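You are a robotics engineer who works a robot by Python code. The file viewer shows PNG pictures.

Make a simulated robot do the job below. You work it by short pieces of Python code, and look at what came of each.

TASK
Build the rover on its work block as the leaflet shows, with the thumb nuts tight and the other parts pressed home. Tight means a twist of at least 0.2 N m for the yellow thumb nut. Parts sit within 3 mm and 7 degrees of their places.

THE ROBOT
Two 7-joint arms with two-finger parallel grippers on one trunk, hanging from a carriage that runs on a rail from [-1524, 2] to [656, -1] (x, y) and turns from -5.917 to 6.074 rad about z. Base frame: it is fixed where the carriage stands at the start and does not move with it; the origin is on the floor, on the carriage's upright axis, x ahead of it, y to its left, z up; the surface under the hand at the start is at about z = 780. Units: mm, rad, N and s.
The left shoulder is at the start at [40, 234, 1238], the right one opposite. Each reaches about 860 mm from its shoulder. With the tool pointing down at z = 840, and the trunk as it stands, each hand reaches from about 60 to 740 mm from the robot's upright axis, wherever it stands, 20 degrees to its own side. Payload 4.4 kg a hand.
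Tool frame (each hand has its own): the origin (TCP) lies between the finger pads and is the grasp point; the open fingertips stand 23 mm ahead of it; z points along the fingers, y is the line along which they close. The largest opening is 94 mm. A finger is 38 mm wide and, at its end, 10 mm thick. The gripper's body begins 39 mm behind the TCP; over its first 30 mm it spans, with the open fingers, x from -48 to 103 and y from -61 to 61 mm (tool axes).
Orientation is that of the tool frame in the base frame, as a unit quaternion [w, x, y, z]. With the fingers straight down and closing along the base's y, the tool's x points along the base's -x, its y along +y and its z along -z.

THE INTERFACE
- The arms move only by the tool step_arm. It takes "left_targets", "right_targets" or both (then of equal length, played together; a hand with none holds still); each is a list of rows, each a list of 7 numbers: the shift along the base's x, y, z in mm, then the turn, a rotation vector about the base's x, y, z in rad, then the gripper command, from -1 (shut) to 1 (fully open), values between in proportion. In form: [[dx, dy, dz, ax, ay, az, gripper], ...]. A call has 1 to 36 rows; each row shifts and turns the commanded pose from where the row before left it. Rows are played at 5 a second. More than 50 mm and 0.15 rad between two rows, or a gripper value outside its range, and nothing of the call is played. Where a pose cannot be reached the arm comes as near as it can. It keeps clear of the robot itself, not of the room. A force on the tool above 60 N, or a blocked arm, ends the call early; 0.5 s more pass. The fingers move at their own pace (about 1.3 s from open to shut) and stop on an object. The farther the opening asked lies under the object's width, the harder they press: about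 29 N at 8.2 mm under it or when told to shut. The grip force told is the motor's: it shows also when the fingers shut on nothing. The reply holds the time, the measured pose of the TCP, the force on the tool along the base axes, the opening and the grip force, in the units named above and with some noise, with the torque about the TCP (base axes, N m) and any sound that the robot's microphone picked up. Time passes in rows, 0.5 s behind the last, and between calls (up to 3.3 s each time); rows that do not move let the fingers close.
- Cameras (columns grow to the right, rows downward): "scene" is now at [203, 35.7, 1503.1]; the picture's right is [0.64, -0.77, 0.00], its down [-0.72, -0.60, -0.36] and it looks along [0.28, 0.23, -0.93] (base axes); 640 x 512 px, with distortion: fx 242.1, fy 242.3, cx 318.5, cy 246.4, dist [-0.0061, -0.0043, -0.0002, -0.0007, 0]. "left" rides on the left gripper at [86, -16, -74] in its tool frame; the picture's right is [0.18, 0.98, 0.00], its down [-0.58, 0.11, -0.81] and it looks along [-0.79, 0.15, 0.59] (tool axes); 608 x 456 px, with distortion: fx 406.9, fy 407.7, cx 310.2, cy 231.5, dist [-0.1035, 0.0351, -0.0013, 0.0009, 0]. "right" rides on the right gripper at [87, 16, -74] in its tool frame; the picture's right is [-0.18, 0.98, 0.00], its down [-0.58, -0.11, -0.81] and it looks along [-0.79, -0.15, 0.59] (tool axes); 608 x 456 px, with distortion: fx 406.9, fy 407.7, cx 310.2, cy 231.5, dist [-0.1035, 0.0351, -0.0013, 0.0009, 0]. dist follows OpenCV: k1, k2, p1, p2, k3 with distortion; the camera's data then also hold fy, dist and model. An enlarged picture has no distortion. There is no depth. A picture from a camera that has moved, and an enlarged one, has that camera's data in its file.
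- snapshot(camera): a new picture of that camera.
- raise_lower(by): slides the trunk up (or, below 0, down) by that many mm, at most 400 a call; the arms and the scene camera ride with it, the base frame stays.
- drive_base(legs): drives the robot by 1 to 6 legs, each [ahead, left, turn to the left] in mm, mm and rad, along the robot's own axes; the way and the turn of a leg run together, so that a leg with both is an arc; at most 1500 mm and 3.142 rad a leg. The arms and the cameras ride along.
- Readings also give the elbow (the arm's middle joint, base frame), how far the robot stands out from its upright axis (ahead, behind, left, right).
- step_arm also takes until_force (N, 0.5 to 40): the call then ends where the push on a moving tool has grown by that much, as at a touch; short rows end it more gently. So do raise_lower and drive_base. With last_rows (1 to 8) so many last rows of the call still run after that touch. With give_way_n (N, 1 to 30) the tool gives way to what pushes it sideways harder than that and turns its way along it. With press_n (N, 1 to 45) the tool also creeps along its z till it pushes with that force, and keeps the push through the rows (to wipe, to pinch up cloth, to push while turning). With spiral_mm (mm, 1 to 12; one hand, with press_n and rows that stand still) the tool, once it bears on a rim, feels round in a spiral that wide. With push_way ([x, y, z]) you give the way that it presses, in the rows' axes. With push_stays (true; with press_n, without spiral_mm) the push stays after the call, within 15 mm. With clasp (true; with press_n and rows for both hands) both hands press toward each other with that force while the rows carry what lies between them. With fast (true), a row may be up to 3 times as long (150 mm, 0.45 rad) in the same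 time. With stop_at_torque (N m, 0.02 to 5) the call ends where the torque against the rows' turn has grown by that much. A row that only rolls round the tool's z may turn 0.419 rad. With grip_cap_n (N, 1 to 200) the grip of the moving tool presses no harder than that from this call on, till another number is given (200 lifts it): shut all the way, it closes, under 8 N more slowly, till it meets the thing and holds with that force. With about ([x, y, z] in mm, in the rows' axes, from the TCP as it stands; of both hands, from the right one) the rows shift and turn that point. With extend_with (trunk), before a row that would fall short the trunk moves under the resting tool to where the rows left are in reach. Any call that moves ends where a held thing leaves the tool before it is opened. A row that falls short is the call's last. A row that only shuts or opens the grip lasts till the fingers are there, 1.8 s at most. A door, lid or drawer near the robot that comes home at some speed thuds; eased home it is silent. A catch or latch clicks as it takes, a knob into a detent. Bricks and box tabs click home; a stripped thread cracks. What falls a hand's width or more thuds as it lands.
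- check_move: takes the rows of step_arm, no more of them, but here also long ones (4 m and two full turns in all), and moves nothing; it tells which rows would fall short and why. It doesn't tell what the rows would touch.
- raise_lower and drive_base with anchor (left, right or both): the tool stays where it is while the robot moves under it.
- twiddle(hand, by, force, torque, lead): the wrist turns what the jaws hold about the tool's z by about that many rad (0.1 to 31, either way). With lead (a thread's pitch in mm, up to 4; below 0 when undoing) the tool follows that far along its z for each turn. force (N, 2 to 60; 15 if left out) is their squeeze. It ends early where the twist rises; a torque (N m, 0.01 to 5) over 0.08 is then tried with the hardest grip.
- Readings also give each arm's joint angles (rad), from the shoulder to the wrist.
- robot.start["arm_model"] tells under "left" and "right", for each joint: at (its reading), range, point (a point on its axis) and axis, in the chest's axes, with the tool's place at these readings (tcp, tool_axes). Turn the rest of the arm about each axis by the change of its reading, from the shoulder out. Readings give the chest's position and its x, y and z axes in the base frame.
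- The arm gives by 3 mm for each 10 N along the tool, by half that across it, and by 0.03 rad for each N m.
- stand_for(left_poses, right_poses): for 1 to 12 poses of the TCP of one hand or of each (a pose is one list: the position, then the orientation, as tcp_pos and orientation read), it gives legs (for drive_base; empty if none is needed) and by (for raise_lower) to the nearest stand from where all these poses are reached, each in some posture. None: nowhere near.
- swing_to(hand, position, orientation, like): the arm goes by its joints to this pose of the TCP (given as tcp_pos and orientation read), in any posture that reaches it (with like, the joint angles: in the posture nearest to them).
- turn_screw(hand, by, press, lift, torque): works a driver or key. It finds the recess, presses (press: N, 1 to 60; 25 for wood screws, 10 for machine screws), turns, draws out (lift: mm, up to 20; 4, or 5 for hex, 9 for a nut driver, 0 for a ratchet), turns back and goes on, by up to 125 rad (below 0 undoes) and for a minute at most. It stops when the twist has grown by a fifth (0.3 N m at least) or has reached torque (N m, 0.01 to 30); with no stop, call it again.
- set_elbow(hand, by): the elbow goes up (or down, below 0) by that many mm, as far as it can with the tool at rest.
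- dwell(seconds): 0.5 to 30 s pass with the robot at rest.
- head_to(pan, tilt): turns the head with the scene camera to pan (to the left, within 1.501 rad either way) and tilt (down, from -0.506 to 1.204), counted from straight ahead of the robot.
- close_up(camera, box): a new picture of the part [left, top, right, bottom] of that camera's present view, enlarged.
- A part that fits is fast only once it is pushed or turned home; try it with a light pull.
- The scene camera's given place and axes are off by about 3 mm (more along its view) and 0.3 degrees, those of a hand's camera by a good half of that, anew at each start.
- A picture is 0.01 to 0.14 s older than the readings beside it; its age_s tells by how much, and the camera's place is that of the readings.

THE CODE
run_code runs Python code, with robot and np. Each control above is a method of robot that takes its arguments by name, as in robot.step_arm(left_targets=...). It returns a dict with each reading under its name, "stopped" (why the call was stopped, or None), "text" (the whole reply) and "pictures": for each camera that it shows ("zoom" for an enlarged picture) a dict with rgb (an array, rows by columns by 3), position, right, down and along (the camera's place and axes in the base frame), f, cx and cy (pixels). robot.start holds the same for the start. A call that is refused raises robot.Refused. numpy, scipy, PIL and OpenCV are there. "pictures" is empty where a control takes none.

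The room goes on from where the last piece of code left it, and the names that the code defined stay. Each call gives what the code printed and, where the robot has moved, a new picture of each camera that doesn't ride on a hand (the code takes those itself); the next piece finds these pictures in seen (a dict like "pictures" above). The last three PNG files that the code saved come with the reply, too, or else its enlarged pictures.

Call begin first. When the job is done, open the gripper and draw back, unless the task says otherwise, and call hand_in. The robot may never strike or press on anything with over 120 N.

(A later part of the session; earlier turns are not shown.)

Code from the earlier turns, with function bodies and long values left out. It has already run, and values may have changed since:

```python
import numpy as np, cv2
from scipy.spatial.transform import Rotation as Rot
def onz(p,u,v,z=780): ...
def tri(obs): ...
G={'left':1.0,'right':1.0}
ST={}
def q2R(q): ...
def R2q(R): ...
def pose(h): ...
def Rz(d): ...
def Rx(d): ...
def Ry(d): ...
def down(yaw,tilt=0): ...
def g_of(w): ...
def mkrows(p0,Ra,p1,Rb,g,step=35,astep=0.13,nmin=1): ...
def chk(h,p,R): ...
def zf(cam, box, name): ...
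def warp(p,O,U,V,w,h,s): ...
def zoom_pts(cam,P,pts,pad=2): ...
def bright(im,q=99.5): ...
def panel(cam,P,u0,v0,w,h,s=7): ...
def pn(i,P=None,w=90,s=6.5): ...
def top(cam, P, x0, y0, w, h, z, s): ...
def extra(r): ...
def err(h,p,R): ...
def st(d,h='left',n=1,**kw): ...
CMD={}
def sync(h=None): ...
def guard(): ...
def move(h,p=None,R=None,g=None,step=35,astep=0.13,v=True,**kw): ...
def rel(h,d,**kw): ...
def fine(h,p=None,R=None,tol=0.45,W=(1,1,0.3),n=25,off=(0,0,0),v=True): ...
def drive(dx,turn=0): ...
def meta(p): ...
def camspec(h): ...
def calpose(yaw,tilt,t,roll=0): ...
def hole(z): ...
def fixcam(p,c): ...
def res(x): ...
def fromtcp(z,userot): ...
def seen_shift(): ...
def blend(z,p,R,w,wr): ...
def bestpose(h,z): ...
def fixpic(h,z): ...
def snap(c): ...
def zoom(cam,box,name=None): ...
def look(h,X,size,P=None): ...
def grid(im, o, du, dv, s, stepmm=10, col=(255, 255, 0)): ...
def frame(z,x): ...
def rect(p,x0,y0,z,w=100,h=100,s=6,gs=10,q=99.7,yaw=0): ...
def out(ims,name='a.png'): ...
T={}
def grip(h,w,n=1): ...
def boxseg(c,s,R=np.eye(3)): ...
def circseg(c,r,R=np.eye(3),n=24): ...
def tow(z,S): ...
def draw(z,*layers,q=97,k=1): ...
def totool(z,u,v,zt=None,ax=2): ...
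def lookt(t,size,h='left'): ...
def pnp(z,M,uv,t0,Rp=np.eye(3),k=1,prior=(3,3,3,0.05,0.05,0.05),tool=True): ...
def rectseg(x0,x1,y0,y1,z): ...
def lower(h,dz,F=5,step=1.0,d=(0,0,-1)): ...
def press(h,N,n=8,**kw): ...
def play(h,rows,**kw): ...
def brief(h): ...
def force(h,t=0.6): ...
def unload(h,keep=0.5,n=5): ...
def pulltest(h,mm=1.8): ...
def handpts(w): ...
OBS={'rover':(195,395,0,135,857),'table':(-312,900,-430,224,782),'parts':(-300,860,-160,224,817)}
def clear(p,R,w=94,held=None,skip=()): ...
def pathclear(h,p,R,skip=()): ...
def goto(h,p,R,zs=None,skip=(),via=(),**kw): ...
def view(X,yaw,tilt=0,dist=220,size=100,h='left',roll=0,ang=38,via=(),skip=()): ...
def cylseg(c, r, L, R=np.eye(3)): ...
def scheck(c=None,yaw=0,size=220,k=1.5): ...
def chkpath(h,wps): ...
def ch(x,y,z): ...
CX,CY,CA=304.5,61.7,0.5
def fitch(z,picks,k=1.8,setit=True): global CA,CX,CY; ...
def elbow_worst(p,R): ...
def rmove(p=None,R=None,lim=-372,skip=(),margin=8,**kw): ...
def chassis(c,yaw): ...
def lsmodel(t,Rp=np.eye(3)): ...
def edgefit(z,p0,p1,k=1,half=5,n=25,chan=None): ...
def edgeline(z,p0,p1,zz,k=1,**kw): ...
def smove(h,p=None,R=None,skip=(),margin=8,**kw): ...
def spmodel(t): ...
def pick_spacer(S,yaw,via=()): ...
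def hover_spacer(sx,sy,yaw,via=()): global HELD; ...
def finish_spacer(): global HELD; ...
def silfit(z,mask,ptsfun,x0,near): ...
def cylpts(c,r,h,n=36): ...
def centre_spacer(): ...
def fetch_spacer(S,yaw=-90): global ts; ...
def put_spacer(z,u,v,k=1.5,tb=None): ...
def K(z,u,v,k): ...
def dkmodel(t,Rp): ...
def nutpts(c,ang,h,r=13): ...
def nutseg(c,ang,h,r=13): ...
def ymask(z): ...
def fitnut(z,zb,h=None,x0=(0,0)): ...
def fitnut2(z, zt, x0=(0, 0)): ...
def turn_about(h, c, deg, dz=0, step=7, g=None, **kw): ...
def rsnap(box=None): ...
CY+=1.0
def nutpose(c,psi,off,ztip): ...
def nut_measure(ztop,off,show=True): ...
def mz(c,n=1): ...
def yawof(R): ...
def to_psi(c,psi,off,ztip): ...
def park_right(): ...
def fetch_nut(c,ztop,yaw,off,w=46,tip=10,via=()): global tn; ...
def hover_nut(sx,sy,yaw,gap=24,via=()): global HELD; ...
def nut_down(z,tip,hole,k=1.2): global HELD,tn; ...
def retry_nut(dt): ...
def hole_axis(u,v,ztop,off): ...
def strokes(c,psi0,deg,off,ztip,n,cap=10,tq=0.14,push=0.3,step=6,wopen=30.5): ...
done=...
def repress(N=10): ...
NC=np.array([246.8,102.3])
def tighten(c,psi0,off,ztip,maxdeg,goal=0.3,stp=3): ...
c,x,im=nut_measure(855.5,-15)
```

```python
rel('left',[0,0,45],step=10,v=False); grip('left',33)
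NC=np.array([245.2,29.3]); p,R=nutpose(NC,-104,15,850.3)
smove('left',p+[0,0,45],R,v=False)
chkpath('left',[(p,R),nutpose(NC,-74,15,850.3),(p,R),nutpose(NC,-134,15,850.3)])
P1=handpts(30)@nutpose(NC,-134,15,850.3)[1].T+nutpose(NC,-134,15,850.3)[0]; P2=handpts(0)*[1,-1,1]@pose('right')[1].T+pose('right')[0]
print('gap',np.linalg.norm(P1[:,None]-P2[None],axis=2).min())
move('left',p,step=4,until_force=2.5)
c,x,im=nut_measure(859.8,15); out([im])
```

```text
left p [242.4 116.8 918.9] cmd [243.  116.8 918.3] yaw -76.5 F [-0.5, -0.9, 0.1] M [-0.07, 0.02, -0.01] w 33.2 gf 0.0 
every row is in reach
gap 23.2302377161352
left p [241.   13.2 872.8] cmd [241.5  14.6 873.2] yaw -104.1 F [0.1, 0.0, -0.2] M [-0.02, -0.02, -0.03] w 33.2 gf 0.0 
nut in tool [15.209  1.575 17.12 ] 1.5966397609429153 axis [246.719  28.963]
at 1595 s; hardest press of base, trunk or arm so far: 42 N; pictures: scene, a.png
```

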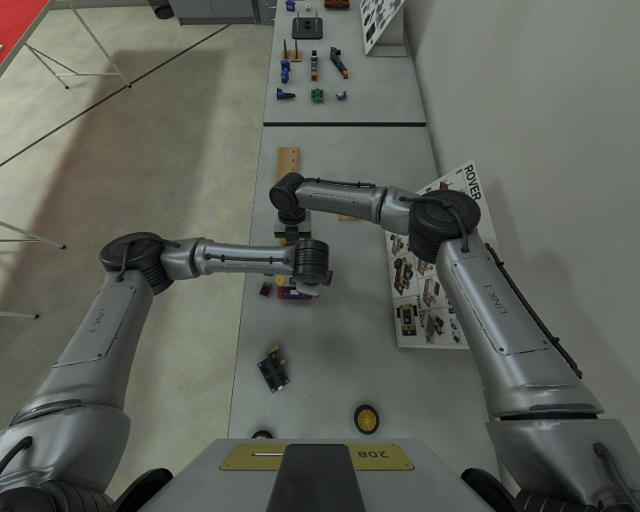

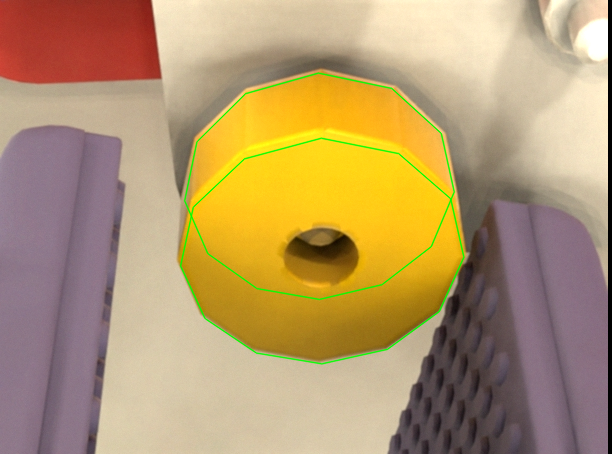

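```python
NC=c.copy()
done=strokes(NC,-74,60,15,850.3,4,push=0.8)
if not done: done=strokes(NC,-74,60,15,850.3,19)
print(done)
to_psi(NC,-104,15,850.3); c,x,im=nut_measure(856,15); out([im])
```

```text
4 [(23.9, 60, 0.02, 2.0, 0.4), (25.1, 60, 0.05, 1.3, 2.4), (25.5, 60, 0.03, 0.9, 2.5), (24.1, 60, -0.0, 0.3, 1.1)] Fr [0.2, -0.2, 9.6]
19 [(25.1, 60, 0.03, 0.7, 2.7), (25.4, 60, 0.03, 4.4, 0.8), (23.6, 60, 0.04, 2.5, 0.2), (25.2, 60, 0.05, 1.6, 0.0), (25.8, 60, 0.05, 1.5, 0.1), (23.7, 60, -0.01, 0.4, -0.7), (25.0, 60, -0.01, 0.8, 4.0), (25.4, 60, 0.01, 0.6, -0.1), (25.0, 60, -0.02, 2.0, -1.0), (24.1, 60, 0.0, 3.4, 4.6), (25.4, 60, 0.02, 2.5, -0.2), (25.3, 60, -0.03, 3.1, 0.7), (23.7, 60, -0.05, 1.7, -0.6), (25.3, 60, -0.0, 1.9, -0.1), (25.3, 60, 0.01, 0.4, -0.3), (24.0, 60, 0.0, 0.9, -1.0), (25.1, 60, -0.0, 1.4, 0.1), (25.3, 60, 0.04, 3.1, -0.3), (23.5, 60, 0.05, 1.1, 0.2)] Fr [-1.0, 0.0, 9.0]
False
nut in tool [15.112  0.393  8.303] 1.8155258923688322 axis [247.127  28.976]
at 1760 s; hardest press of base, trunk or arm so far: 42 N; pictures: scene, a.png
```

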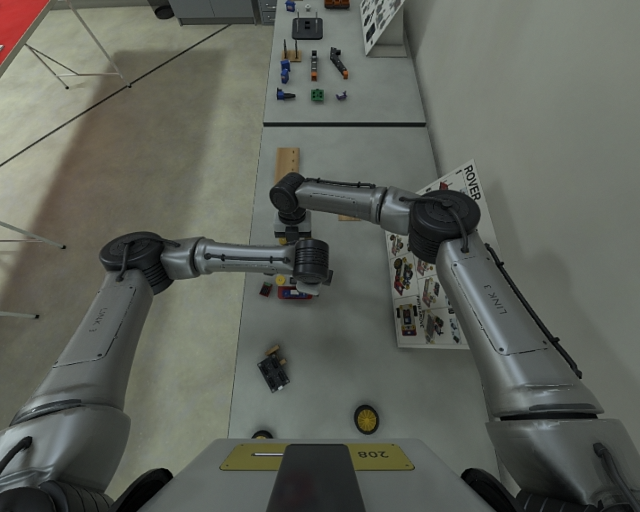

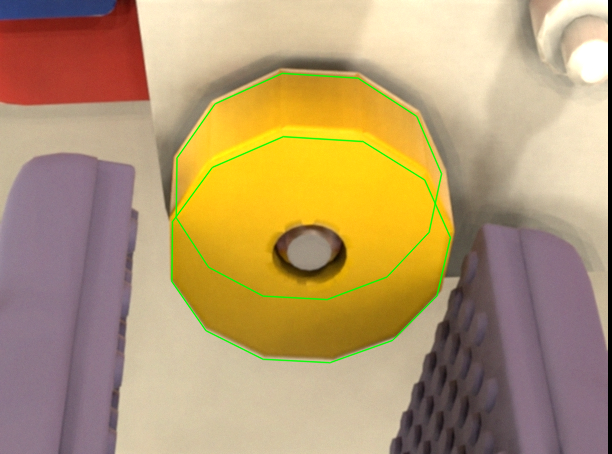

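```python
def finish_nut(c,psi0,off,ztip,deg=30,n=16):
    for k in range(n):
        m=tighten(c,psi0,off,ztip,deg,goal=0.29,stp=2.5 if k==0 or m<0.15 else 1)
        if m>0.255: return m
        if ST['right_wrist_force'][2]<4: repress(11)
    return m
NC=np.array([247.0,29.0])
m=finish_nut(NC,-84,12,850.0); print(m)
to_psi(NC,-104,15,850.3); c,x,im=nut_measure(855.5,15); out([im])
```

```text
deg 30.0 [0.03, 0.08, 0.07, 0.09, 0.07, 0.08, 0.07, 0.09, 0.07, 0.09, 0.11, 0.09] held 0.090 F [2.7, 0.1, 0.5] Fr [-1.7, -0.7, 8.8] w 23.3
deg 30.0 [0.07, 0.1, 0.08, 0.1, 0.09, 0.08, 0.1, 0.12, 0.09, 0.08, 0.05, 0.08] held 0.079 F [0.5, -0.6, 1.9] Fr [-0.2, -0.3, 9.6] w 24.4
deg 31.0 [0.1, 0.11, 0.05, 0.09, 0.14, 0.11, 0.13, 0.05, 0.12, 0.12, 0.14, 0.04, 0.14] held 0.137 F [-0.2, 0.1, -0.3] Fr [-1.2, -0.5, 9.2] w 24.5
deg 32.0 [0.05, 0.14, 0.12, 0.07, 0.05, 0.13, 0.12, 0.08, 0.06, 0.06, 0.08, 0.07, 0.07] held 0.075 F [1.2, 0.5, 0.8] Fr [-0.1, -0.3, 8.9] w 23.2
deg 30.0 [0.06, 0.07, 0.06, 0.08, 0.06, 0.06, 0.07, 0.06, 0.07, 0.06, 0.12, 0.08] held 0.082 F [-1.3, 3.0, 0.3] Fr [-0.9, -2.3, 8.6] w 24.5
deg 30.0 [0.06, 0.05, 0.06, 0.12, 0.12, 0.11, 0.01, 0.06, 0.08, 0.07, 0.07, 0.14] held 0.139 F [-1.7, 0.2, 0.6] Fr [1.3, -0.3, 9.2] w 23.0
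deg 30.0 [0.06, 0.07, 0.07, 0.07, 0.06, 0.09, 0.06, 0.05, 0.08, 0.1, 0.1, 0.11] held 0.112 F [-3.7, 0.1, -0.8] Fr [1.3, 0.2, 9.0] w 24.4
deg 22.5 [0.08, 0.1, 0.08, -0.02, 0.04, 0.11, 0.1, 0.12, 0.34] held 0.292 F [-3.0, 0.8, 0.8] Fr [2.2, -0.1, 7.6] w 22.8
0.29216000000000003
nut in tool [18.899 -1.236 20.721] 1.532463741385143 axis [246.7    33.041]
at 1925 s; hardest press of base, trunk or arm so far: 42 N; pictures: scene, a.png
```

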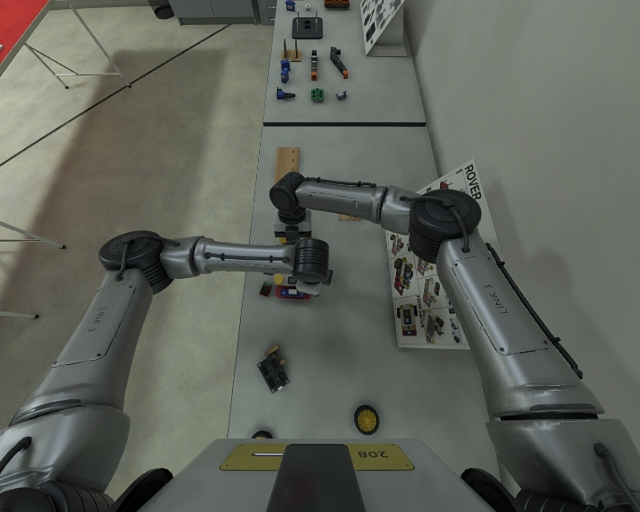

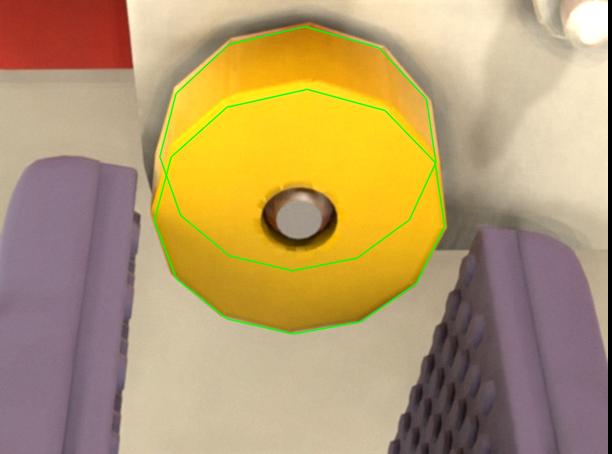

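```python
NC=c.copy()
m=tighten(NC,-108.5,11,850.0,10,goal=0.29,stp=1)
rel('left',[0,0,70],step=10,v=False); smove('left',[220,230,960],down(-110),v=False)
play('right',[[0,0,1,0,0,0,-1]]*6); sync('right'); rel('right',[0,0,70],step=10,v=False)
rmove([440,20,1050],down(90,-10),v=False); rmove([440,-20,1080],down(0,-20),v=False)
grip('left',94)
Vs=view(ch(-3,0,850),-90,10,290,170)
out([draw(Vs,chassis((CX,CY),CA)[-6:],dkmodel(ch(-3,0,844.),Rz(CA)),q=99,k=1.3)],'a.png')
```

```text
deg 1 [0.44] held 0.383 F [-3.1, 0.5, 1.9] Fr [1.6, -1.2, 8.3] w 23.8
  off by [2.594 1.29  4.154]
left p [219.3 229.4 960.7] cmd [219.8 230.  960.3] yaw -110.4 F [0.2, 0.3, 0.2] M [0.01, -0.01, -0.03] w 93.6 gf 0.0
at 1953 s; hardest press of base, trunk or arm so far: 42 N; pictures: scene, a.png
```

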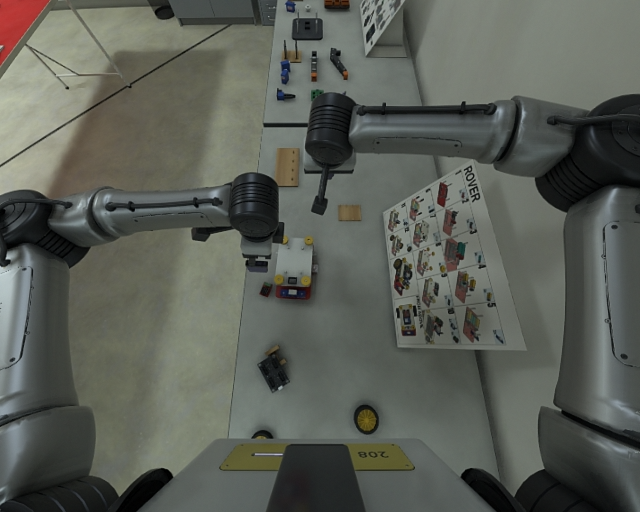

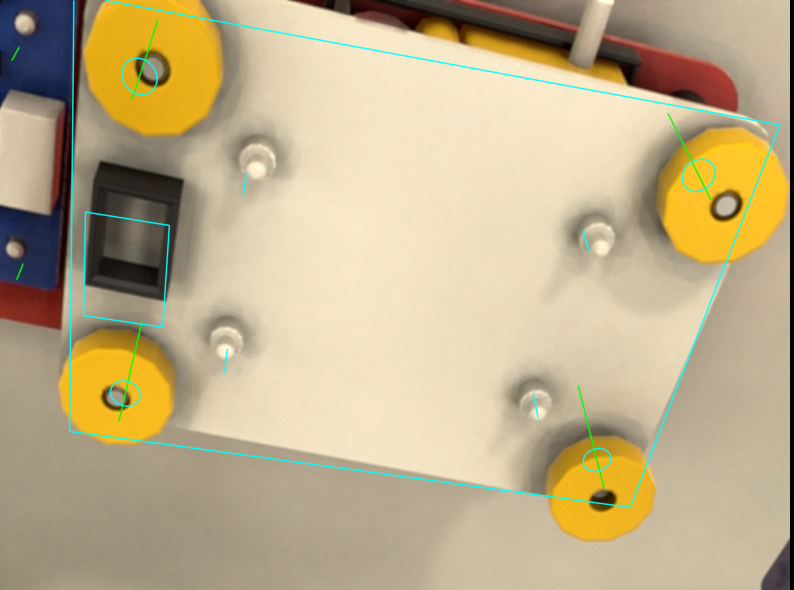

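```python
fitch(Vs,[((-62,37,856),(152,69)),((56,37,856),(726,206)),((-62,-37,856),(117,399)),((56,-37,859.8),(603,500))],k=1.3); print(CX,CY,CA)
smove('left',[380,250,960],down(-150),g=g_of(33),v=False)
Rs=down(CA,-22); ps=ch(-60,0,854.4)-Rs@np.array([19,0,23.])
grip('right',6)
rmove([300,30,1010],Rs,v=False); rmove(ps+[0,0,45],v=False); move('right',ps+[0,0,10],step=8)
r=lower('right',16,3,step=1.0); print(pose('right')[0]-ps)
repress(12)
z=rsnap([130,0,490,270]); out([draw(z,q=95)])
```

```text
dx,dy,dyaw,dz [ 1.48  2.65 -3.3   0.47] rms 0.37
308.4178931977909 67.28129241625987 -3.2896270280136277
right p [ 439.8  -20.3 1080.3] cmd [ 439.8  -20.2 1080.3] yaw -0.1 F [0.2, 0.8, -0.6] M [0.0, 0.01, 0.0] w 5.8 gf 0.0 elb [278.6, -326.1, 1292.1]
right p [257.1  68.9 891.5] cmd [257.4  69.9 892.5] yaw -3.4 F [-0.1, 0.2, 0.2] M [0.02, 0.03, 0.02] w 5.8 gf 0.1 elb [286.1, -212.9, 1177.0]
  >> stopped in row 14 (right hand): the force on the tool changed by as much as was asked; the commanded pose now lies on the row's line, as far along as the tool got
right p [258.1  69.2 881.9] cmd [257.4  69.9 881.9] yaw -3.4 F [0.9, 0.4, 2.2] M [0.0, -0.02, 0.01] w 5.8 gf 0.1 elb [285.8, -211.2, 1168.9]
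[ 0.598 -1.008 -0.943]
right push [-0.9 -0.7 11. ]
at 1967 s; hardest press of base, trunk or arm so far: 42 N; pictures: scene, a.png
```

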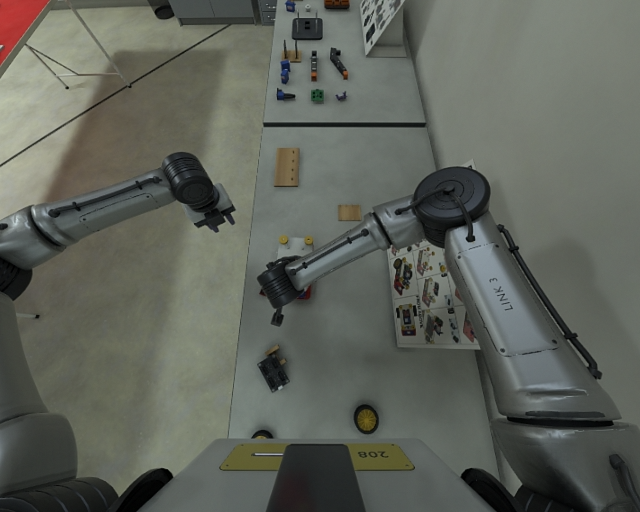

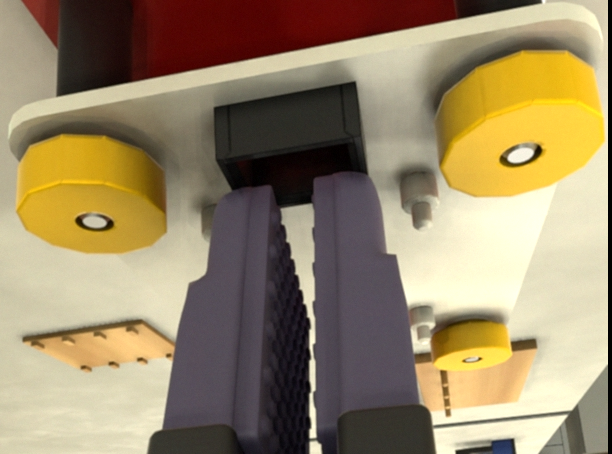

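```python
NC=ch(56,-37,0)[:2]; p,R=nutpose(NC,-206,-8,850.0)
for psi in(-176,-206,-236):
    q,Rq=nutpose(NC,psi,-8,850); P1=handpts(30)@Rq.T+q; P2=handpts(6)*[1,-1,1]@pose('right')[1].T+pose('right')[0]
    print('gap',np.linalg.norm(P1[:,None]-P2[None],axis=2).min())
smove('left',[410,120,940],down(-180),v=False); smove('left',p+[10,0,45],R,v=False); smove('left',p+[0,0,30],R,margin=4,v=False)
chkpath('left',[(p,R),nutpose(NC,-176,-8,850),(p,R),nutpose(NC,-236,-8,850)])
move('left',p,step=4,until_force=2.5)
c,x,im=nut_measure(859.8,-8); out([im]); print(ST['left_joint angles'])
```

```text
gap 40.11078846071757
gap 39.50093331750669
gap 35.46628727080578
every row is in reach
left p [369.8  22.8 873.5] cmd [369.5  23.5 873.1] yaw 154.2 F [-0.2, 0.0, -0.5] M [-0.03, -0.02, -0.04] w 33.3 gf 0.1 
nut in tool [-8.993 -0.973 12.877] 2.5676004885135293 axis [361.794  28.319]
[1.269, 0.309, -1.744, 1.573, 1.274, -1.316, -2.265]
at 1972 s; hardest press of base, trunk or arm so far: 42 N; pictures: scene, a.png
```

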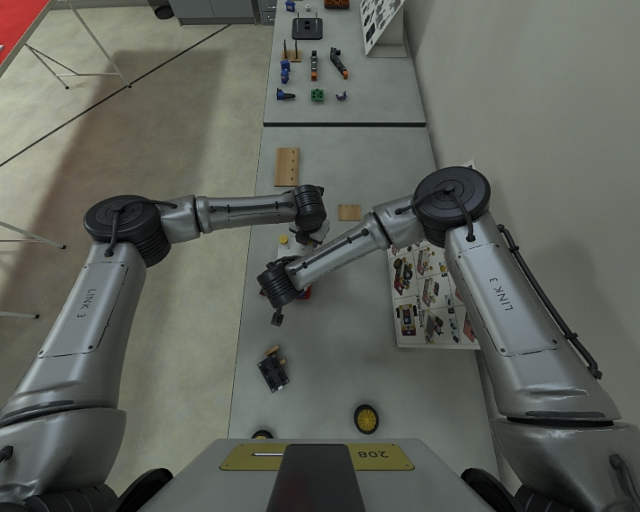

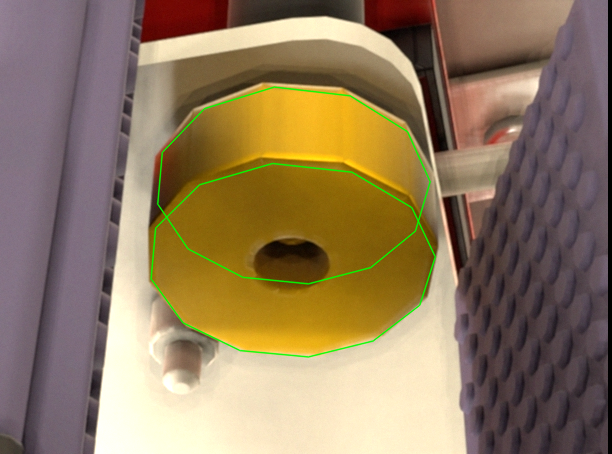

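```python
NC=c.copy()
done=strokes(NC,-177,60,-8,850.2,4,push=0.8)
if not done: done=strokes(NC,-177,60,-8,850.2,19)
print(done)
if done: sync(); repress(12)
to_psi(NC,-206,-8,850.2); c,x,im=nut_measure(856,-8); out([im])
```

```text
4 [(25.3, 60, 0.06, 3.5, 2.0), (23.7, 60, 0.0, 4.0, 2.6), (25.2, 60, 0.06, 5.8, 1.7), (25.1, 60, 0.02, 3.6, 2.3)] Fr [-0.3, 0.8, 8.6]
19 [(24.0, 60, 0.08, 4.6, 2.7), (25.2, 60, 0.05, 2.4, 0.0), (25.2, 60, -0.01, 3.3, 0.0), (23.3, 60, 0.06, 3.8, 2.9), (25.4, 60, 0.02, 3.3, 0.1), (25.2, 60, 0.04, 4.7, -0.4), (23.7, 60, 0.04, 3.9, -0.1), (25.2, 60, 0.04, 3.2, -0.4), (25.3, 60, -0.04, 3.5, 0.3), (23.6, 60, -0.01, 4.5, -1.0), (24.9, 60, 0.04, 1.7, 0.8), (25.4, 60, 0.02, 3.3, 0.3), (23.8, 60, 0.02, 3.3, 2.2), (25.1, 60, 0.01, 4.3, -0.6), (25.4, 60, 0.02, 3.3, -0.2), (23.9, 60, 0.02, 2.9, 0.4), (24.9, 60, 0.05, 2.9, 0.1), (25.2, 60, 0.04, 3.6, -0.1), (24.0, 60, 0.0, 2.8, 0.0)] Fr [-0.4, 0.0, 8.6]
False
nut in tool [-7.025  0.119 10.338] 2.068703451935308 axis [362.645  27.856]
at 2142 s; hardest press of base, trunk or arm so far: 42 N; pictures: scene, a.png
```

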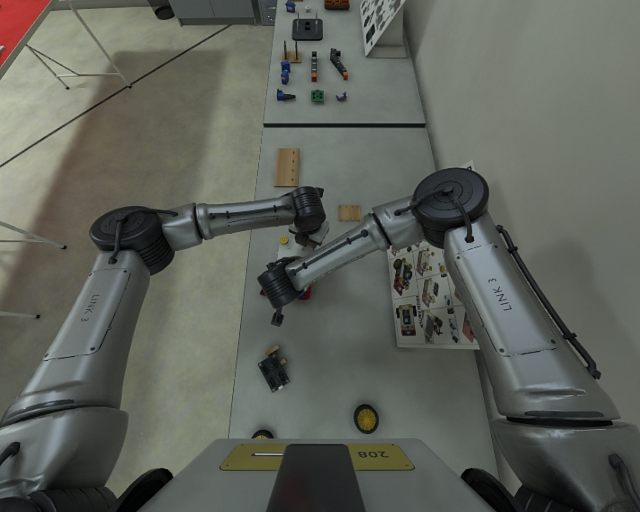

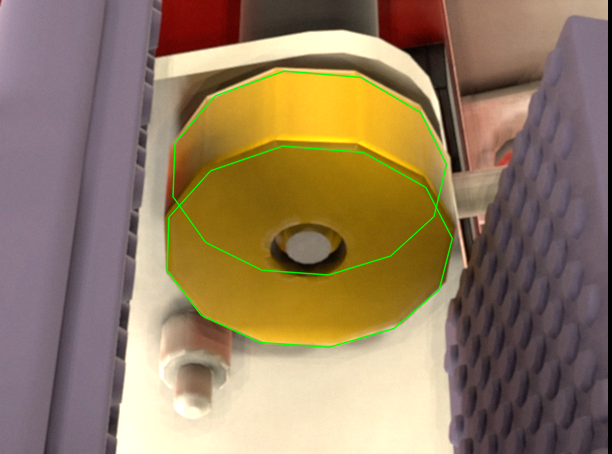

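```python
NC=np.array([362.6,27.6])
m=finish_nut(NC,-201,-5,850.0); print(m)
to_psi(NC,-206,-8,850.2); c,x,im=nut_measure(855.5,-8); out([im])
```

```text
deg 30.0 [0.03, 0.02, 0.01, 0.04, 0.02, 0.0, 0.0, 0.01, 0.02, 0.06, 0.01, -0.01] held -0.008 F [2.1, 0.8, 0.5] Fr [-1.3, 0.2, 10.3] w 24.2
deg 30.0 [0.04, 0.06, 0.04, 0.04, 0.05, 0.06, 0.04, 0.05, 0.04, 0.06, 0.05, 0.03] held 0.031 F [0.9, 2.0, 0.2] Fr [-0.7, -0.7, 10.7] w 25.0
deg 30.0 [0.04, 0.06, 0.03, 0.03, 0.06, 0.07, 0.07, 0.08, 0.07, 0.11, 0.08, 0.09] held 0.095 F [0.8, 0.6, 0.1] Fr [-1.3, 0.4, 10.2] w 23.5
deg 32.0 [0.08, 0.12, 0.06, 0.09, 0.08, 0.11, 0.1, 0.06, 0.13, 0.09, 0.13, 0.08, 0.07] held 0.071 F [1.9, 1.6, -0.3] Fr [-1.2, -1.1, 9.9] w 24.6
deg 31.5 [0.1, 0.12, 0.14, 0.12, 0.05, 0.06, 0.04, 0.02, 0.09, 0.04, 0.12, 0.13, 0.06] held 0.063 F [1.2, -1.3, -0.3] Fr [-0.6, 0.4, 10.5] w 24.9
deg 32.0 [0.13, 0.05, 0.07, 0.05, 0.06, 0.05, 0.03, 0.04, 0.07, 0.08, 0.07, 0.04, 0.06] held 0.060 F [1.0, -0.6, 0.0] Fr [-2.0, 1.7, 10.2] w 23.2
deg 30.0 [0.13, 0.08, 0.06, 0.06, 0.09, 0.07, 0.07, 0.07, 0.09, 0.1, 0.12, 0.07] held 0.072 F [2.0, 0.1, 0.1] Fr [-1.6, 1.1, 10.1] w 24.5
deg 32.0 [0.07, 0.1, 0.13, 0.1, 0.09, -0.02, 0.1, 0.09, 0.06, 0.07, 0.1, 0.09, 0.1] held 0.096 F [1.4, -1.7, 0.4] Fr [-1.4, 1.3, 9.2] w 23.2
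deg 32.0 [0.09, 0.08, 0.09, 0.1, 0.1, 0.1, 0.08, 0.14, 0.09, 0.1, 0.11, 0.09, 0.1] held 0.105 F [-0.7, 0.9, 2.9] Fr [0.0, 0.0, 9.3] w 24.9
deg 30.0 [0.08, 0.09, 0.09, 0.13, 0.09, 0.03, 0.06, 0.08, 0.08, 0.11, 0.09, 0.08] held 0.084 F [-3.0, 0.7, 0.4] Fr [1.5, -0.2, 9.3] w 23.6
deg 24.5 [0.09, 0.11, 0.09, 0.09, 0.14, 0.1, 0.1, 0.1, 0.1, 0.32] held 0.274 F [0.9, -1.3, 0.2] Fr [0.5, 1.7, 9.8] w 25.0
0.27359666666666665
nut in tool [-8.199  1.373 23.858] 2.6883363039903685 axis [361.824  26.438]
at 2370 s; hardest press of base, trunk or arm so far: 42 N; pictures: scene, a.png
```

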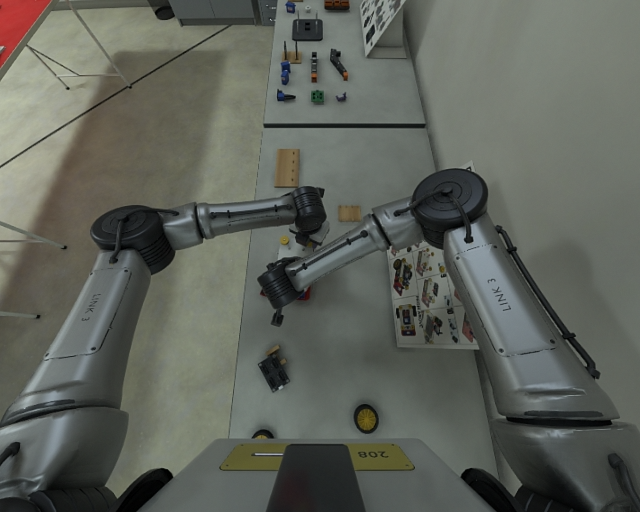

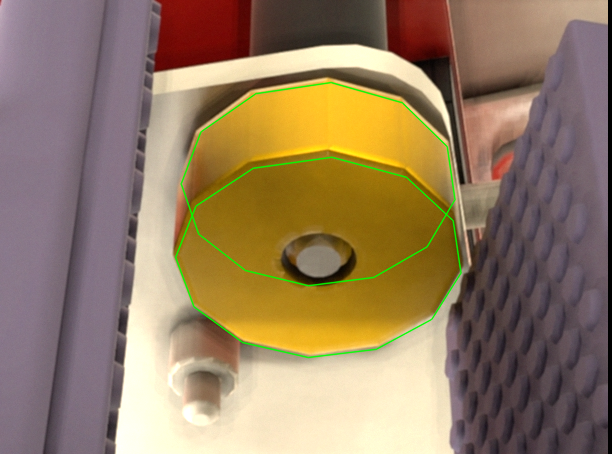

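```python
NC=c.copy()
m=tighten(NC,-212.5,-5,850.0,10,goal=0.32,stp=1)
rel('left',[0,0,45],step=10,v=False); grip('left',33)
NC=ch(56,37,0)[:2]; p,R=nutpose(NC,-146,-8,850.2)
smove('left',p+[0,0,45],R,v=False); move('left',p,step=4,until_force=2.5,v=False)
c,x,im=nut_measure(855.5,-8); out([im])
if np.linalg.norm(c-NC)<3:
    m=tighten(c,-146-(x[2]-15)+2.5,-5,850.0,10,goal=0.32,stp=1)
```

```text
deg 2 [0.25, 0.41] held 0.344 F [-2.2, 0.0, 0.5] Fr [1.3, -0.4, 10.5] w 24.0
left p [366.2  21.4 917.5] cmd [366.   23.4 918. ] yaw 145.1 F [-0.9, -0.4, -0.1] M [0.0, 0.01, 0.01] w 32.7 gf 0.1 
nut in tool [-8.947  3.78  10.234] 1.5495555839329833 axis [367.734  97.368]
at 2387 s; hardest press of base, trunk or arm so far: 42 N; pictures: scene, a.png
```

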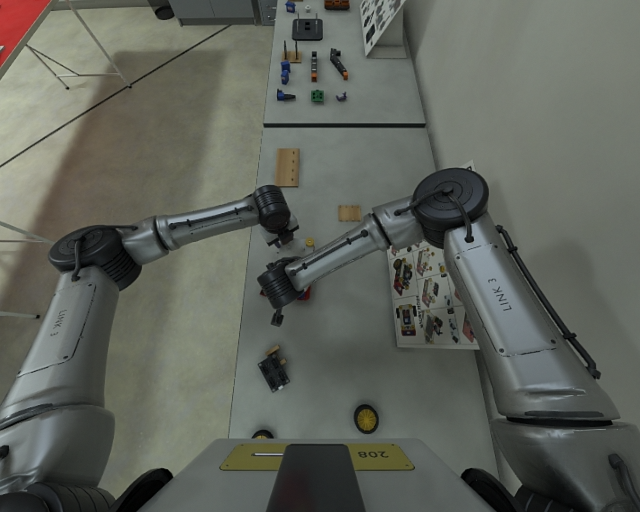

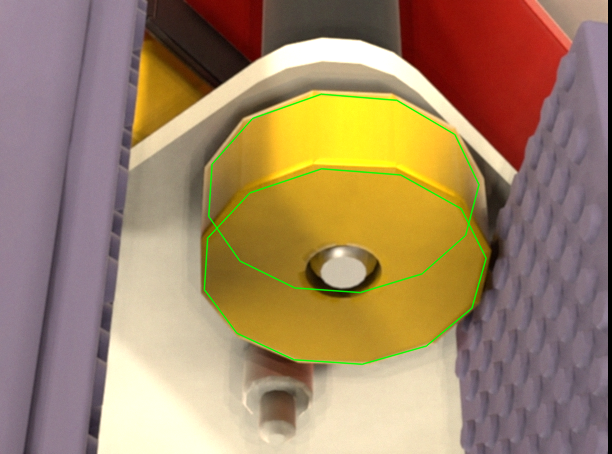

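```python
m=tighten(c,-146-(x[2]-15)+2.5,-5,850.0,10,goal=0.32,stp=1)
rel('left',[0,0,70],step=10,v=False); smove('left',[380,250,960],down(-120),g=1.0,v=False)
play('right',[[0,0,1,0,0,0,G['right']]]*6); sync('right'); rel('right',[0,0,70],step=10,v=False)
park_right()
OBS['rover']=(195,382,-2,130,857)
drive(-300)
MB=np.array([20,122,795.])
Ba=view(MB,-160,5,250,130); Bb=view(MB,-70,-20,250,130,ang=44)
out([draw(Ba,q=90,k=1.3)],'a.png'); out([draw(Bb,q=90,k=1.3)],'b.png')
```

```text
deg 3 [0.09, 0.27, 0.46] held 0.384 F [1.5, -1.6, 0.4] Fr [-0.7, 0.3, 9.3] w 24.0
right p [ 666.8 -109.8 1289.6] cmd [ 666.9 -109.8 1289.8] yaw 0.2 F [0.3, -0.8, 0.2] M [0.01, 0.01, 0.0] w 5.8 gf 0.2 elb [271.8, -288.0, 1348.5]
robot [-419.5, 0.9, 1242.5] [-418.3, 1.3, 0.001] [819.0, 94.0, 572.0, 367.0] None
at 2422 s; hardest press of base, trunk or arm so far: 42 N; pictures: scene, a.png, b.png
```

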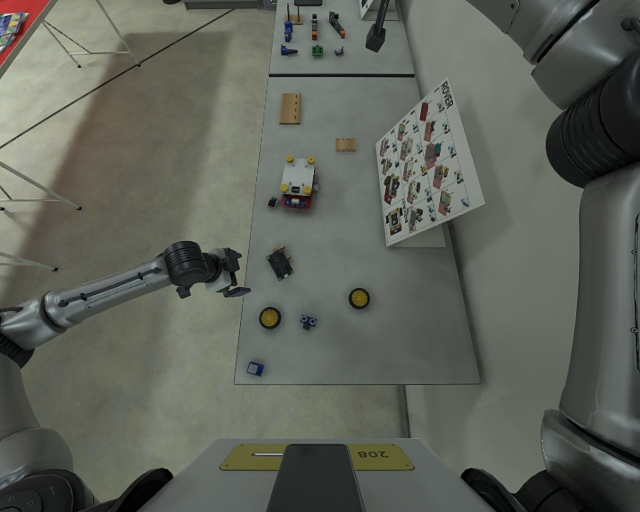

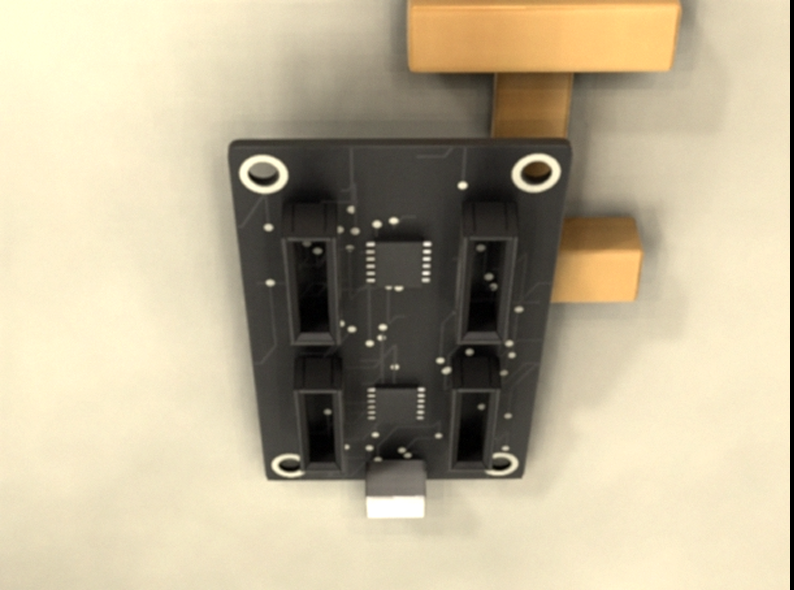

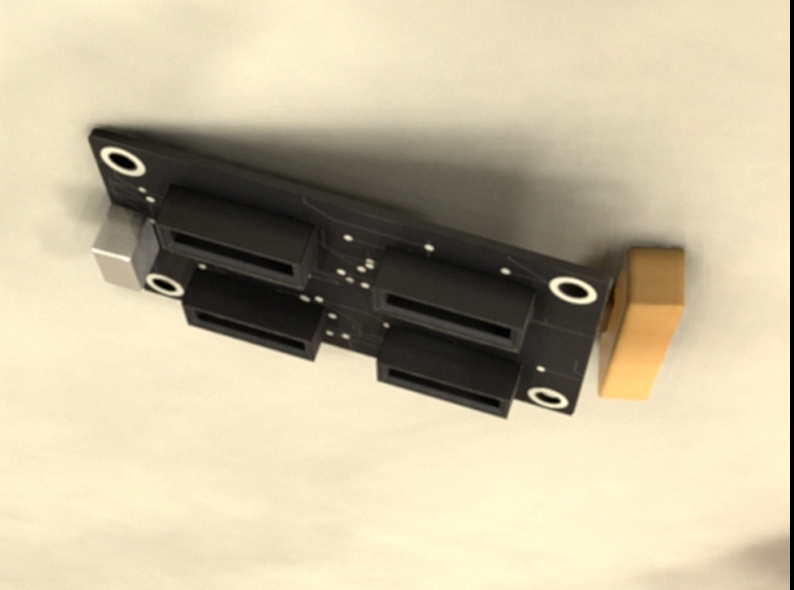

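```python
pp={'h++':((264,174),(573,290)),'h+-':((536,173),(548,398)),'h-+':((291,465),(123,161)),'h--':((499,464),(164,284)),
'A++':((283,238),(529,319)),'A+-':((337,238),(521,349)),'A-+':((290,345),(376,279)),'A--':((340,345),(372,308)),
'B++':((452,391),(322,333)),'B+-':((500,391),(314,360)),'B-+':((451,469),(183,300)),'B--':((494,469),(187,322)),
'U++':((367,496),(131,259)),'U--':((424,517),(106,280)),'c++':((228,146),(613,278)),'c--':((523,479),(146,290))}
E={}
for k,(a,b) in pp.items(): T[k],e=tri([K(Ba,*a,1.3),K(Bb,*b,1.3)]); E[k]=e[0]
bc=(T['h++']+T['h+-']+T['h-+']+T['h--'])/4; ex=T['h++']+T['h+-']-T['h-+']-T['h--']; ey=T['h++']+T['h-+']-T['h+-']-T['h--']
ez=np.cross(ex,ey); RB=frame(ez,ex); print(bc,RB,Rot.from_matrix(RB).as_euler('ZYX',degrees=True))
for k in pp: print(k,(RB.T@(T[k]-bc)).round(1),E[k],T[k][2].round(1))
```

```text
[ 13.138 117.561 793.047] [[ 0.835 -0.506 -0.218]
 [ 0.491  0.863 -0.121]
 [ 0.249 -0.006  0.968]] [ 30.471 -14.426  -0.375]
h++ [36.9 20.7 -0. ] 0.29 802.1
h+- [ 36.9 -20.7   0. ] 0.22 802.4
h-+ [-36.9  20.7   0. ] 0.38 783.7
h-- [-36.9 -20.7  -0. ] 0.31 784.0
A++ [31.1 18.3  6.2] 1.15 806.7
A+- [31.2  9.8  7. ] 0.64 807.5
A-+ [ 6.9 18.4  6.7] 0.85 801.2
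A-- [6.6 9.8 7.2] 0.35 801.6
B++ [-4.3 -9.4  6.5] 1.64 798.3
B+- [ -5.1 -18.1   7.2] 0.54 798.9
B-+ [-29.3 -10.6   6.5] 0.49 792.1
B-- [-29.6 -18.9   6.6] 0.25 792.2
U++ [-35.    5.6   8.9] 0.34 792.9
U-- [-41.9  -5.7   9. ] 0.45 791.4
c++ [41.9 25.9 -0.8] 0.61 802.6
c-- [-41.5 -25.8   0.1] 0.49 782.9
at 2422 s; hardest press of base, trunk or arm so far: 42 N; pictures: none, as the robot has not moved
```

```python
X,e=tri([K(Ba,413,71,1.3),K(Bb,627,303,1.3)]); print(X,e,RB.T@(X-bc))
X2,e=tri([K(Ba,672,71,1.3),K(Bb,599,398,1.3)]); print(X2,e,RB.T@(X2-bc))
for uv in[(640,252),(636,301),(552,301)]: print(RB.T@(onz(*K(Ba,*uv,1.3),X[2])-bc))
```

```text
[ 54.634 139.616 792.307] [0.32, 0.32] [ 45.284  -1.953 -12.425]
[ 74.607 106.01  793.194] [0.28, 0.28] [ 45.673 -41.05  -11.865]
[ 15.129 -40.686  -4.922]
[  5.978 -41.291  -2.572]
[  6.086 -26.744  -2.505]
at 2422 s; hardest press of base, trunk or arm so far: 42 N; pictures: none, as the robot has not moved
```

```python
def mbmodel(t,Rp):
    S=rectseg(-42,42,-26,26,0)+rectseg(-42,-35,-5.7,5.7,9)
    for x in(-37,37):
        for y in(-21,21): S+=circseg([x,y,0],2.4)
    for x in(-17.2,18.9):
        for y in(-14.2,14.2): S+=rectseg(x-12.2,x+12.2,y-4.3,y+4.3,7)
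    return [(np.array(t)+Rp@a,np.array(t)+Rp@b) for a,b in S]
Rb_=RB@np.diag([1.,-1,-1]); pb_=bc+RB@np.array([1,0,24.3]); tB=Rb_.T@(bc-pb_); RBp=Rb_.T@RB
move('left',[*CMD['left']['p'][:2],930],g=g_of(52),v=False)
goto('left',pb_-Rb_[:,2]*60,Rb_,v=False)
move('left',pb_-Rb_[:,2]*12,step=8,v=False)
z=look('left',bc,120); a=draw(z,mbmodel(bc,RB),q=90)
move('left',pb_,step=2,until_force=2)
z=look('left',bc,120); out([a,draw(z,tow(z,mbmodel(tB,RBp)),q=90)])
```

```text
left p [  8.9 114.3 816.6] cmd [  8.7 115.  816.8] yaw -149.8 F [0.1, -0.2, -0.1] M [0.01, 0.02, 0.0] w 51.7 gf 0.1
at 2430 s; hardest press of base, trunk or arm so far: 42 N; pictures: scene, a.png
```

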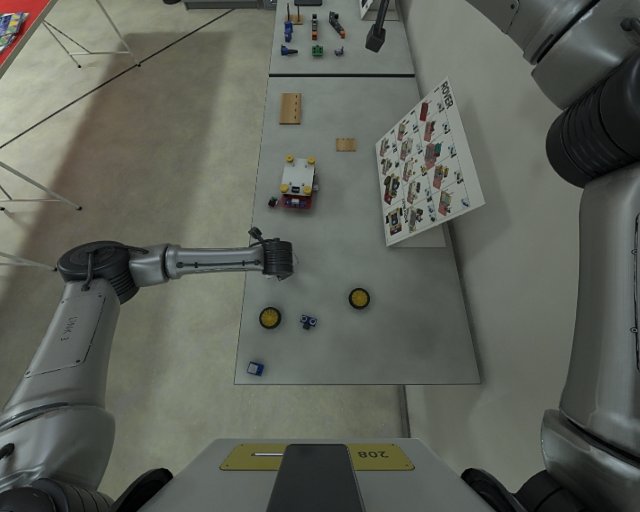

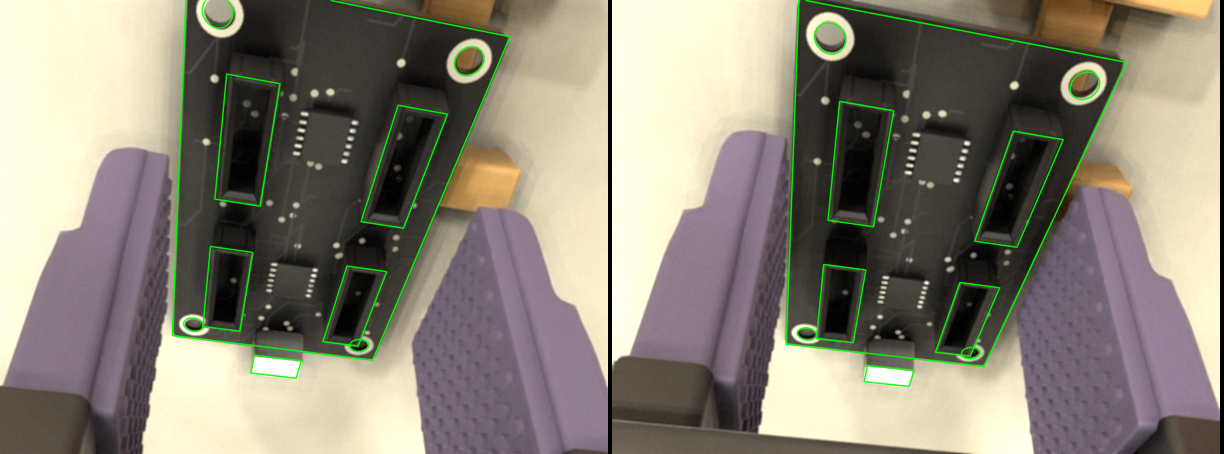

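```python
grip('left',0); rel('left',-Rb_[:,2]*12,step=3,v=False); rel('left',[0,0,120],v=False)
z=lookt(tB,120); a=draw(z,tow(z,mbmodel(tB,RBp)),q=90)
HELD=np.array([(x,y,27) for x in(-43,0,41) for y in(-26,26)])
smove('left',[20,90,950],down(-75),v=False); smove('left',[20,70,950],down(-5),v=False); drive(230)
CX,CY,CA=308.5,66.0,-4.3
Rm=down(CA)
smove('left',ch(-2,0,915)-Rm@tB,Rm,v=False); move('left',ch(-2-22,0,880)-Rm@tB,Rm,step=6,until_force=3,v=False)
move('left',ch(-2+14,0,876)-Rm@tB,Rm,step=6,until_force=3)
z=zoom('left',[130,0,490,270]); out([a],'a.png'); out([draw(z,dkmodel(ch(-3,0,844),Rz(CA)),tow(z,mbmodel(tB,RBp)),q=95,k=1.7)],'b.png')
```

```text
left p [  9.1 114.1 816.7] cmd [  8.8 114.9 816.8] yaw -149.8 F [0.1, -0.1, -0.1] M [0.02, -0.01, 0.02] w 36.0 gf 29.3 
robot [-187.3, 0.4, 1242.4] [-185.6, 0.0, -0.002] [820.0, 94.0, 447.0, 367.0] None
left p [320.5  65.8 901.1] cmd [319.7  65.3 900.5] yaw -4.2 F [0.3, -0.1, -0.5] M [-0.01, 0.0, -0.02] w 36.0 gf 29.0
at 2446 s; hardest press of base, trunk or arm so far: 42 N; pictures: scene, a.png, b.png
```

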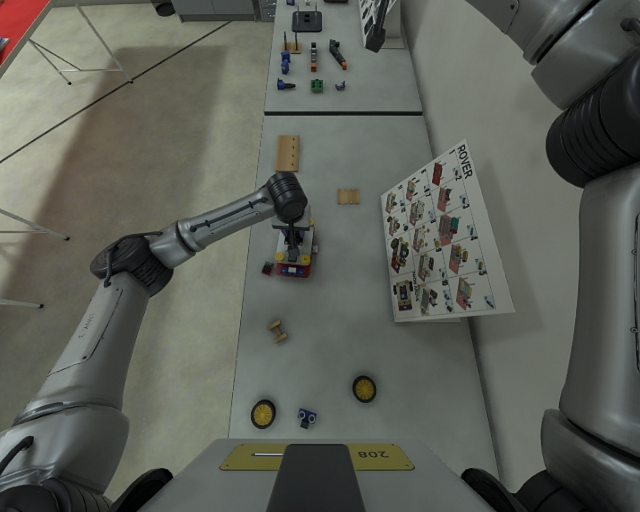

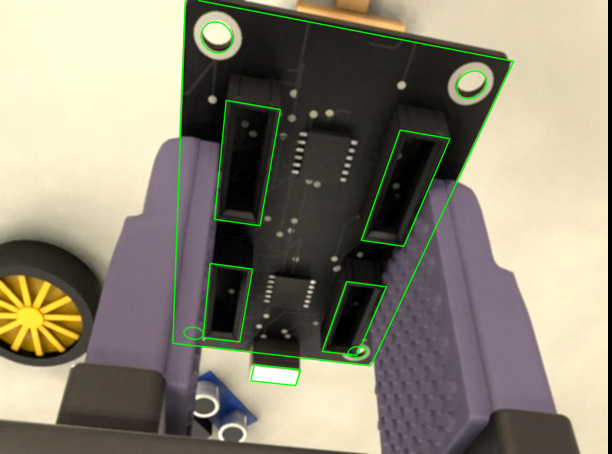

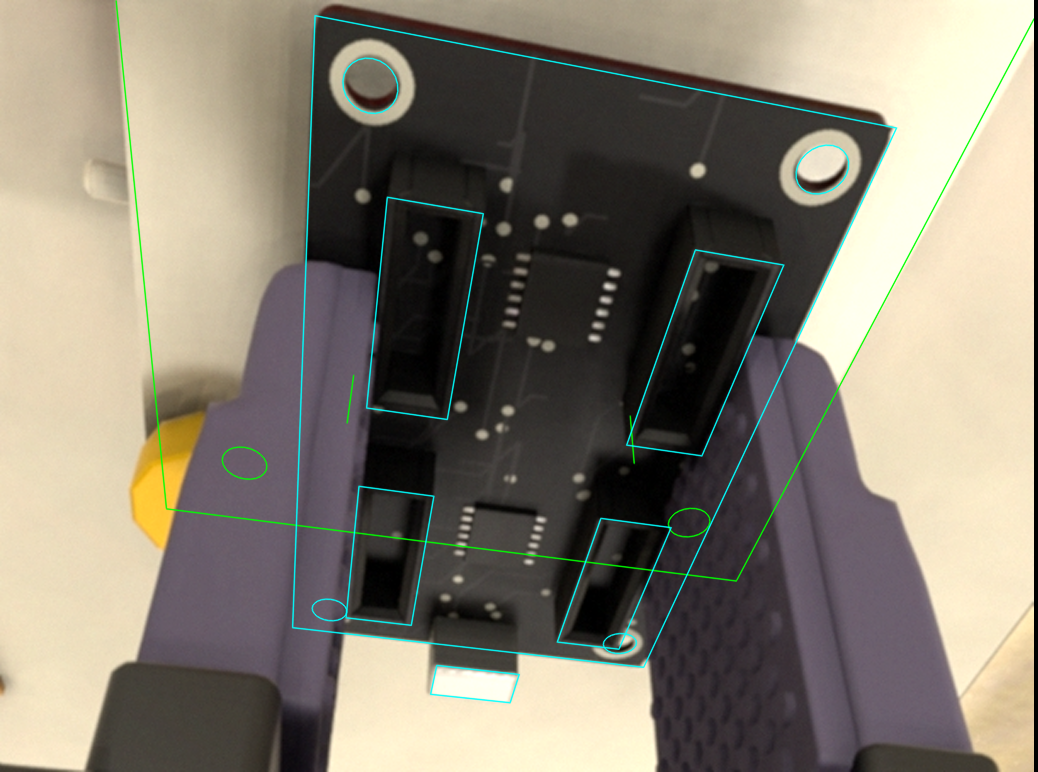

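```python
edgeline(z,(112,20),(143,370),844,1.7); zz=z['tcp'][2]-24.3; edgeline(z,(315,30),(307,255),zz,1.7); edgeline(z,(885,150),(803,330),zz,1.7)
move('left',ch(-2-22,42,880)-Rm@tB,Rm,step=10,v=False)
z=zoom('left',[60,0,420,270]); out([draw(z,dkmodel(ch(-3,0,844),Rz(CA)),[],q=99,k=1.7)],'b.png')
```

```text
mid [314.22  14.68] angle 173.98 rms 0.03 21
mid [289.12  41.82] angle 175.50 rms 0.02 24
mid [292.42  93.59] angle 175.51 rms 0.03 24
at 2447 s; hardest press of base, trunk or arm so far: 42 N; pictures: scene, b.png
```

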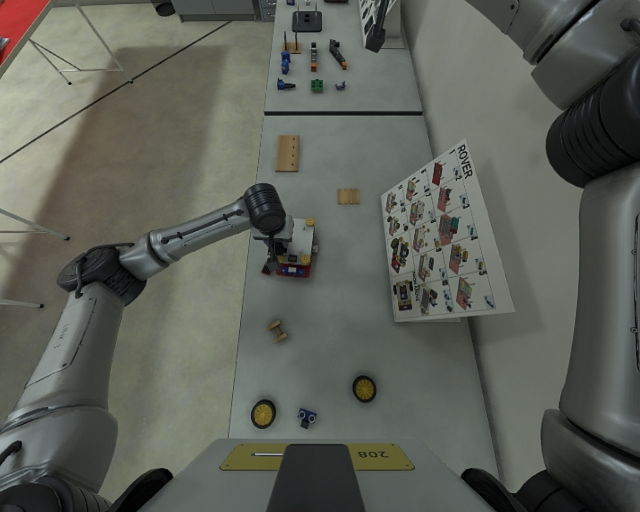

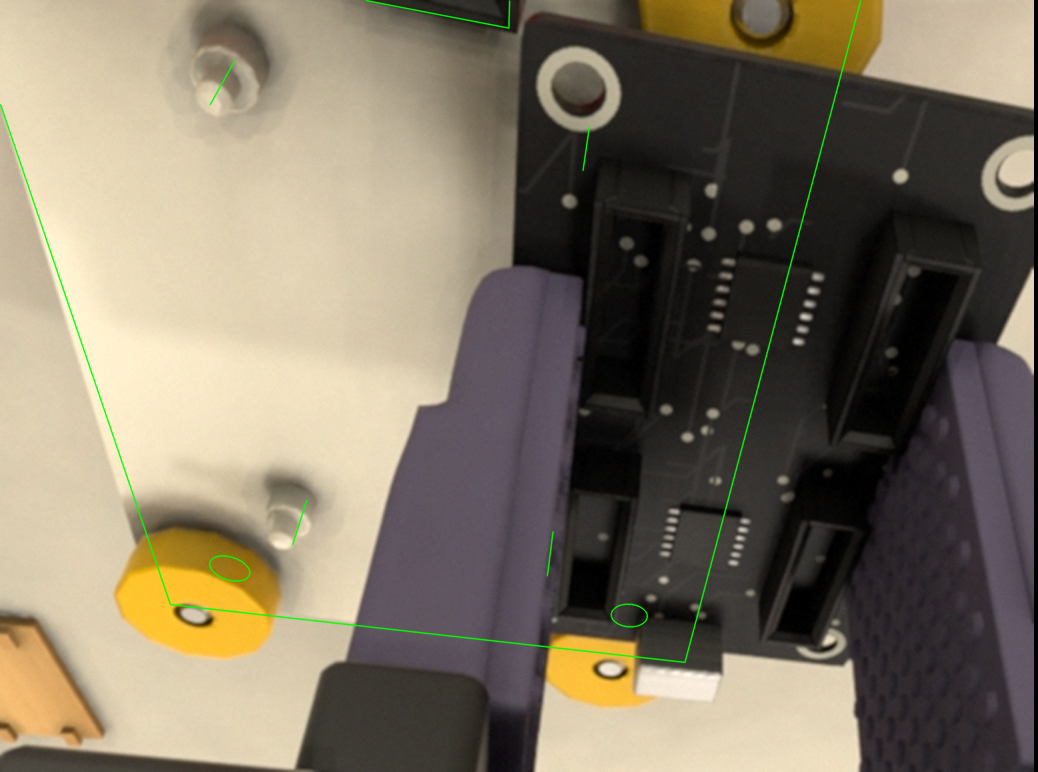

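```python
fitch(z,[((-39,-21,854.4),(210,104)),((35,-21,854.4),(280,541)),((56,-37,856),(193,615)),((56,37,856),(610,669)),((-62,37,856),(762,15))],k=1.7); print(CX,CY,CA)
P1=onz(*K(z,210,104,1.7),854.4);P2=onz(*K(z,280,541,1.7),854.4); print(P1,P2,ch(-39,-21,0),ch(35,-21,0))
Rm=down(-5.75)
move('left',ch(-2,0,872)-Rm@tB,Rm,step=10,v=False); move('left',ch(-2,0,858)-Rm@tB,Rm,step=2,until_force=2)
z=zoom('left',[220,0,460,110]); out([draw(z,dkmodel(ch(-3,0,844),Rz(CA)),[],q=99,k=1.7)],'b.png')
```

```text
dx,dy,dyaw,dz [ 0.26 -0.99 -1.81  0.2 ] rms 0.51
308.7594113311649 65.01424278036276 -6.1142816460102365
[267.966  48.046 854.4  ] [341.18  40.62 854.4 ] [267.745  48.288   0.   ] [341.324  40.406   0.   ]
left p [305.4  66.9 882.5] cmd [305.7  65.6 882.3] yaw -5.7 F [0.2, 0.2, -0.3] M [-0.03, -0.02, 0.01] w 36.0 gf 28.7
at 2451 s; hardest press of base, trunk or arm so far: 42 N; pictures: scene, b.png
```

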